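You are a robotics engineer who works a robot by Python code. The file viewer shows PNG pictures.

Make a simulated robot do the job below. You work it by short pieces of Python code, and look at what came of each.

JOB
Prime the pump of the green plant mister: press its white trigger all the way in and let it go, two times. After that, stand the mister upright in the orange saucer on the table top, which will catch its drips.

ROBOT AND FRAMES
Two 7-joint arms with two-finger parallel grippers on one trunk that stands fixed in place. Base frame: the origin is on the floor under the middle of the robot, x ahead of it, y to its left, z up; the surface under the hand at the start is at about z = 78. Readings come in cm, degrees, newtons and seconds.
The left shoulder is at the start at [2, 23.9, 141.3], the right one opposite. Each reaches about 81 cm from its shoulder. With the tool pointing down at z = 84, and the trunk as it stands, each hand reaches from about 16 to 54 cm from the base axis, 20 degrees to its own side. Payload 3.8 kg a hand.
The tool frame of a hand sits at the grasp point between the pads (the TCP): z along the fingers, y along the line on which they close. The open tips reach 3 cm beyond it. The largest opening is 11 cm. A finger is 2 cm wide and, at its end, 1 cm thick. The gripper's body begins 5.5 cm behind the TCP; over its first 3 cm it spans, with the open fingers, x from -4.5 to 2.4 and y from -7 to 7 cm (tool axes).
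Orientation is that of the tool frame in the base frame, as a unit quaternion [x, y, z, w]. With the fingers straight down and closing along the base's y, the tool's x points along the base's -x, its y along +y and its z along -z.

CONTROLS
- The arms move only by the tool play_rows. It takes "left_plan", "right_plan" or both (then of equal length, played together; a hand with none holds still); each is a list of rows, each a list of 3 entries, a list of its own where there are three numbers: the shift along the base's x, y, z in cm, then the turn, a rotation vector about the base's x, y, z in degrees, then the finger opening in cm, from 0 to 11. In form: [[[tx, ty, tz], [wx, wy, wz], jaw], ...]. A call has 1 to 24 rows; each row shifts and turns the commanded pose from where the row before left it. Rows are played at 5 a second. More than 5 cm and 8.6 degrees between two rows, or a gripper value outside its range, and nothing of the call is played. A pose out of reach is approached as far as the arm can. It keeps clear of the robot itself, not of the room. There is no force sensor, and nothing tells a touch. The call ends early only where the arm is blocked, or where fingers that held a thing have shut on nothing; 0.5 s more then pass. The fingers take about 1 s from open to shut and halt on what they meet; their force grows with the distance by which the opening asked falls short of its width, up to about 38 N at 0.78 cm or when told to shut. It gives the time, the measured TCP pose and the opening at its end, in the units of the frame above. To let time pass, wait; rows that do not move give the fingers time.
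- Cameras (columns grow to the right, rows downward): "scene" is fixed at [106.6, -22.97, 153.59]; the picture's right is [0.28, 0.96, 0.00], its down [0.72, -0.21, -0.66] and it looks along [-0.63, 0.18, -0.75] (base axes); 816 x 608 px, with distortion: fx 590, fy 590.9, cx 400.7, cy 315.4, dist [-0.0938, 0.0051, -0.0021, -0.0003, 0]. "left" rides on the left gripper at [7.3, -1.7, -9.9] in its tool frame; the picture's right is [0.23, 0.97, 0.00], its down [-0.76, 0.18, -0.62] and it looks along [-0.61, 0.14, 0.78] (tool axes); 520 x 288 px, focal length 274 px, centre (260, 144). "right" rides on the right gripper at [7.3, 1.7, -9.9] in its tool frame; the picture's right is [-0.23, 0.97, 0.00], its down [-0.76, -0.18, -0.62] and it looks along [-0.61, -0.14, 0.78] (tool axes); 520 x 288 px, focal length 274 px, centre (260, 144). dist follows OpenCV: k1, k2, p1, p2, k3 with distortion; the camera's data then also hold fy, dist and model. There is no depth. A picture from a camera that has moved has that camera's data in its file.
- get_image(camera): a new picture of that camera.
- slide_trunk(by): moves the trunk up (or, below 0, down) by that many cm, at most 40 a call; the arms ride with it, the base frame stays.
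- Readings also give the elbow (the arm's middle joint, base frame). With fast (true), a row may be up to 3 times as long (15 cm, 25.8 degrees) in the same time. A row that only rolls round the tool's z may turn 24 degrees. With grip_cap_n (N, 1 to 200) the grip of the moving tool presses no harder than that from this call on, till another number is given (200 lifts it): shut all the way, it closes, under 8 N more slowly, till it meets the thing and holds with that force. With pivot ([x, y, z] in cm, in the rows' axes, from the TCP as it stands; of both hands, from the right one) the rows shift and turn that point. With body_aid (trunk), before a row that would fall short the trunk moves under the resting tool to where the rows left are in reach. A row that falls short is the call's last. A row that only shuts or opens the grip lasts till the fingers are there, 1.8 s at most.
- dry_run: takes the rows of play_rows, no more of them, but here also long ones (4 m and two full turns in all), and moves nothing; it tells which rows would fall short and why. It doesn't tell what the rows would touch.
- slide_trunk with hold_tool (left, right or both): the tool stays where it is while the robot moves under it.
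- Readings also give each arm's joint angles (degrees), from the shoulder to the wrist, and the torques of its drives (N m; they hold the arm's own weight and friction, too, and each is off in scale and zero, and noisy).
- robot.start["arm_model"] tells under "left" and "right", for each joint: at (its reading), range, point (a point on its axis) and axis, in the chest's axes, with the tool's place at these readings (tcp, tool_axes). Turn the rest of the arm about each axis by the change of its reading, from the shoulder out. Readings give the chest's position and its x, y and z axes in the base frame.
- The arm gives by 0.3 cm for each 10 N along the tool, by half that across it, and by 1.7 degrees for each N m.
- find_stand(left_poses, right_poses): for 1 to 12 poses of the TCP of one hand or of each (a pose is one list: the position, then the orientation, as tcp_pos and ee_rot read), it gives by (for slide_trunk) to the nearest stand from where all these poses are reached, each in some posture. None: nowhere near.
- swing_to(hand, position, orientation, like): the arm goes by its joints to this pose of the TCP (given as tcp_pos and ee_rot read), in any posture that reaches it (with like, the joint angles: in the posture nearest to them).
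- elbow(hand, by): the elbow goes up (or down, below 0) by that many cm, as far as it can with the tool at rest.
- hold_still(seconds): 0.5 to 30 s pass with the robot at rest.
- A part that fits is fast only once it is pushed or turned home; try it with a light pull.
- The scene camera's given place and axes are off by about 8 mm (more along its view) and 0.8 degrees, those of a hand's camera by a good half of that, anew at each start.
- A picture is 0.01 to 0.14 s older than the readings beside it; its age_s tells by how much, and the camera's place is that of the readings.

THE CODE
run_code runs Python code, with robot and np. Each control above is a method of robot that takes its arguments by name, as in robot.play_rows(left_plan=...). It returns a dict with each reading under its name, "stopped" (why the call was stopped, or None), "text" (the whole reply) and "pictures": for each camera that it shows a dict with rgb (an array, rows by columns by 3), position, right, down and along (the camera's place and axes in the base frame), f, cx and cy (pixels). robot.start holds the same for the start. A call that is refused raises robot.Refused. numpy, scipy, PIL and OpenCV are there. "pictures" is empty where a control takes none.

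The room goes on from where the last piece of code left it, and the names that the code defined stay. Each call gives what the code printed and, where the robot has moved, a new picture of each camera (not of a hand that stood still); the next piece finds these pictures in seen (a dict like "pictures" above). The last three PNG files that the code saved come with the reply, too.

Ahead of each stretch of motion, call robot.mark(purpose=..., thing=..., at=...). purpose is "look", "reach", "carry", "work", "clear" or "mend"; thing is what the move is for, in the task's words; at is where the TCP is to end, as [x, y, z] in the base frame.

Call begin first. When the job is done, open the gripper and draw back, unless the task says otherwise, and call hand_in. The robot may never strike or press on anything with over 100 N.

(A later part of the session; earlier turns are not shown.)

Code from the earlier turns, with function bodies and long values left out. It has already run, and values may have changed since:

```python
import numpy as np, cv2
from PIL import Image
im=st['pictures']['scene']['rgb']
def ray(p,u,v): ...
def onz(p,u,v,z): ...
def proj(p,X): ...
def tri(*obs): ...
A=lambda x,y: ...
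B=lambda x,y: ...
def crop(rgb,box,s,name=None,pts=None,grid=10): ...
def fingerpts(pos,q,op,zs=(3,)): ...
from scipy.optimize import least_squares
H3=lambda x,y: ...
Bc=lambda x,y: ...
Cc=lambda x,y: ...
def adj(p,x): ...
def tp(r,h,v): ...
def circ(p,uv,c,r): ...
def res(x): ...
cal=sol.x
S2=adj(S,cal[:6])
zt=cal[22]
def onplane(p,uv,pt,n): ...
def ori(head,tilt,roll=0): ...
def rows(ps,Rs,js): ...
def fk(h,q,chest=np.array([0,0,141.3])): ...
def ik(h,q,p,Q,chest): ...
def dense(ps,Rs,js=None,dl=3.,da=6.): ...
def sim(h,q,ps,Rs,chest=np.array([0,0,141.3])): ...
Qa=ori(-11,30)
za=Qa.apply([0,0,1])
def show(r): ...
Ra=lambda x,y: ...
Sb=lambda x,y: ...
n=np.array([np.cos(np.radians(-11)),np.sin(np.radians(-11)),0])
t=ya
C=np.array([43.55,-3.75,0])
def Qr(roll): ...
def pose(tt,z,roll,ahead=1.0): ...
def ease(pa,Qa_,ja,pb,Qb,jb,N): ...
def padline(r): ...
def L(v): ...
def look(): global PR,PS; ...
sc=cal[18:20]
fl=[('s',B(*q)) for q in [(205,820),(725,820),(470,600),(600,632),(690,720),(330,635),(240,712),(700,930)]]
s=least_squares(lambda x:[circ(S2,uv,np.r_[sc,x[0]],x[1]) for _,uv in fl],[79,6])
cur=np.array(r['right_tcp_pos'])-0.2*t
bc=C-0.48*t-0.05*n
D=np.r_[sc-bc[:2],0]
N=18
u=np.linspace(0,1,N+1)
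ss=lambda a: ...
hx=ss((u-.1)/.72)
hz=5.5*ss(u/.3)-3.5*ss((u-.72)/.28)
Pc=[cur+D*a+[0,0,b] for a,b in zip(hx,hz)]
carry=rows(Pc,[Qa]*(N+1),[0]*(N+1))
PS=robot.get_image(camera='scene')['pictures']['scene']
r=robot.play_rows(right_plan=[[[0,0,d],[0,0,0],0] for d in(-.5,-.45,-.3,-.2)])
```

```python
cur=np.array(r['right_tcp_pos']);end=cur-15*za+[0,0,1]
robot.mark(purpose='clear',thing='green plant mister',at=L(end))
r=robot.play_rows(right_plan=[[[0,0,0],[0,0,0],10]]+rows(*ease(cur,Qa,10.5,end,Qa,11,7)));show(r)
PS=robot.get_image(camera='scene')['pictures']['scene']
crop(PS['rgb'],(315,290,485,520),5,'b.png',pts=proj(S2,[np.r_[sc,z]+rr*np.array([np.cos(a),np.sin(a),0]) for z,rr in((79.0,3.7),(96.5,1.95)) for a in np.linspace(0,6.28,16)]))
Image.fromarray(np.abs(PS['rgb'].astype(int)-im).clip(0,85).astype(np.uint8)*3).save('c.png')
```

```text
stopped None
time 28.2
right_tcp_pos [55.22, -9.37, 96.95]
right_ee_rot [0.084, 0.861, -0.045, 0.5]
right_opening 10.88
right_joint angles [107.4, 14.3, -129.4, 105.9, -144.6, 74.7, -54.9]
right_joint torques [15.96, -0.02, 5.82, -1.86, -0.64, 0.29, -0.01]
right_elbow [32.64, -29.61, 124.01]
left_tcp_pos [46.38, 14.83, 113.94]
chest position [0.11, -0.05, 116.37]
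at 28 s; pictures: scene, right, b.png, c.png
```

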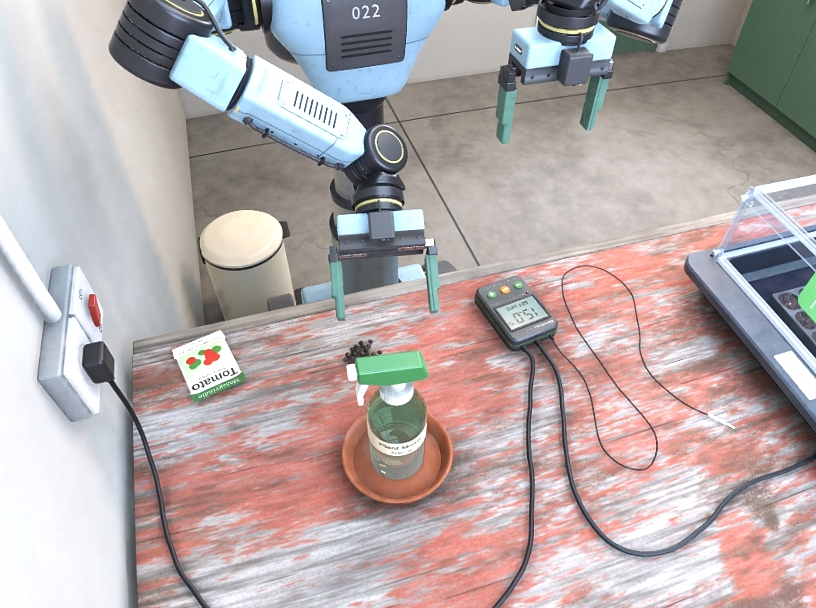

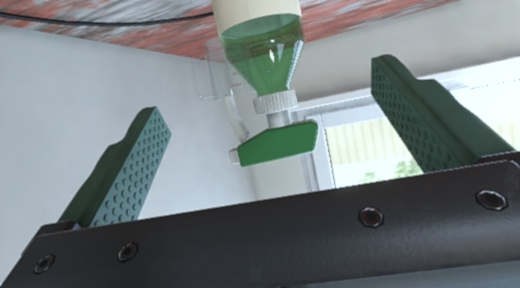

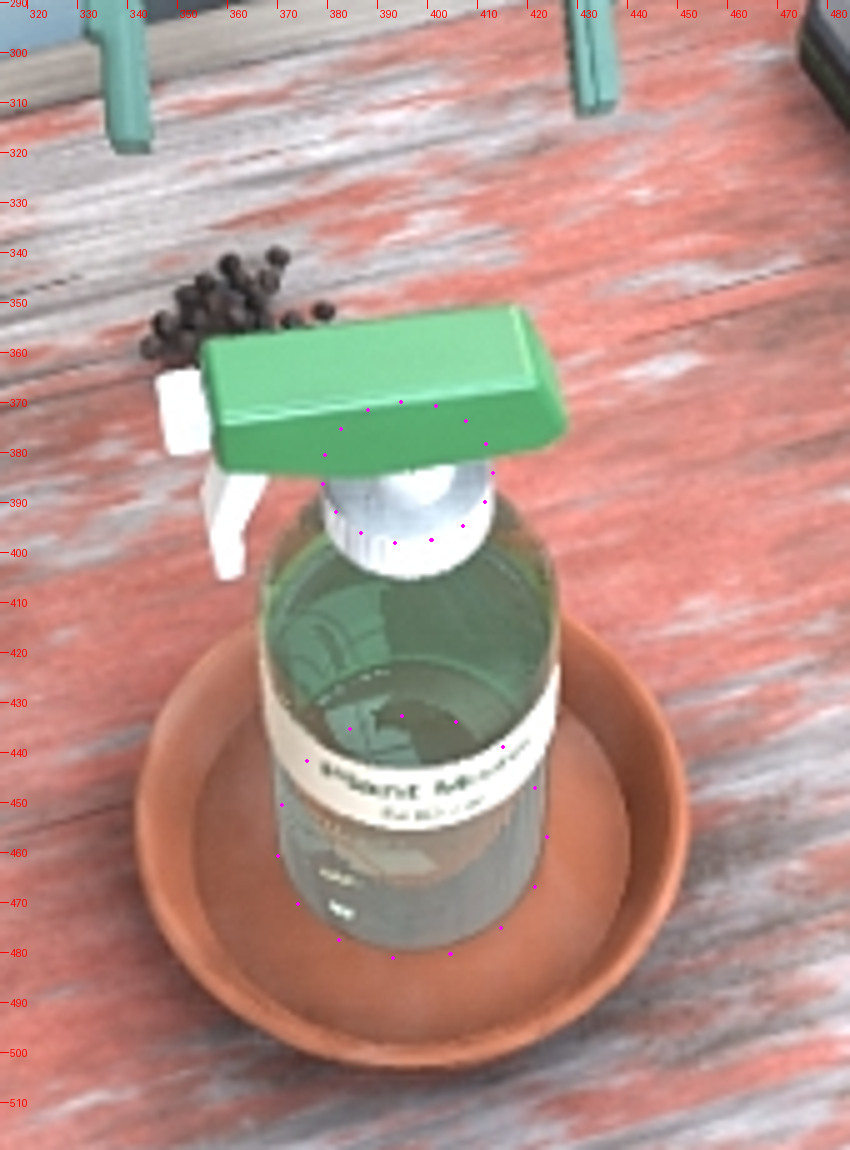

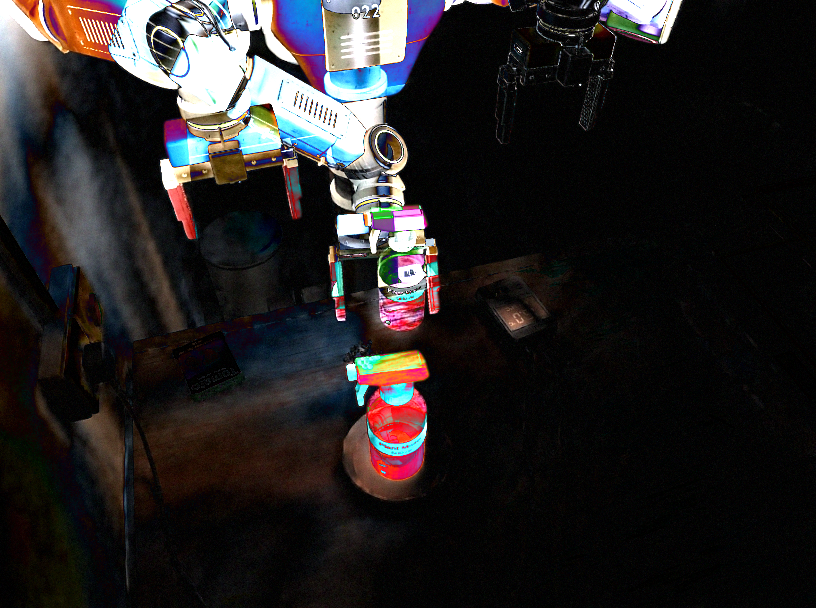

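Request:
hand_in()

```text
Handed in.
```

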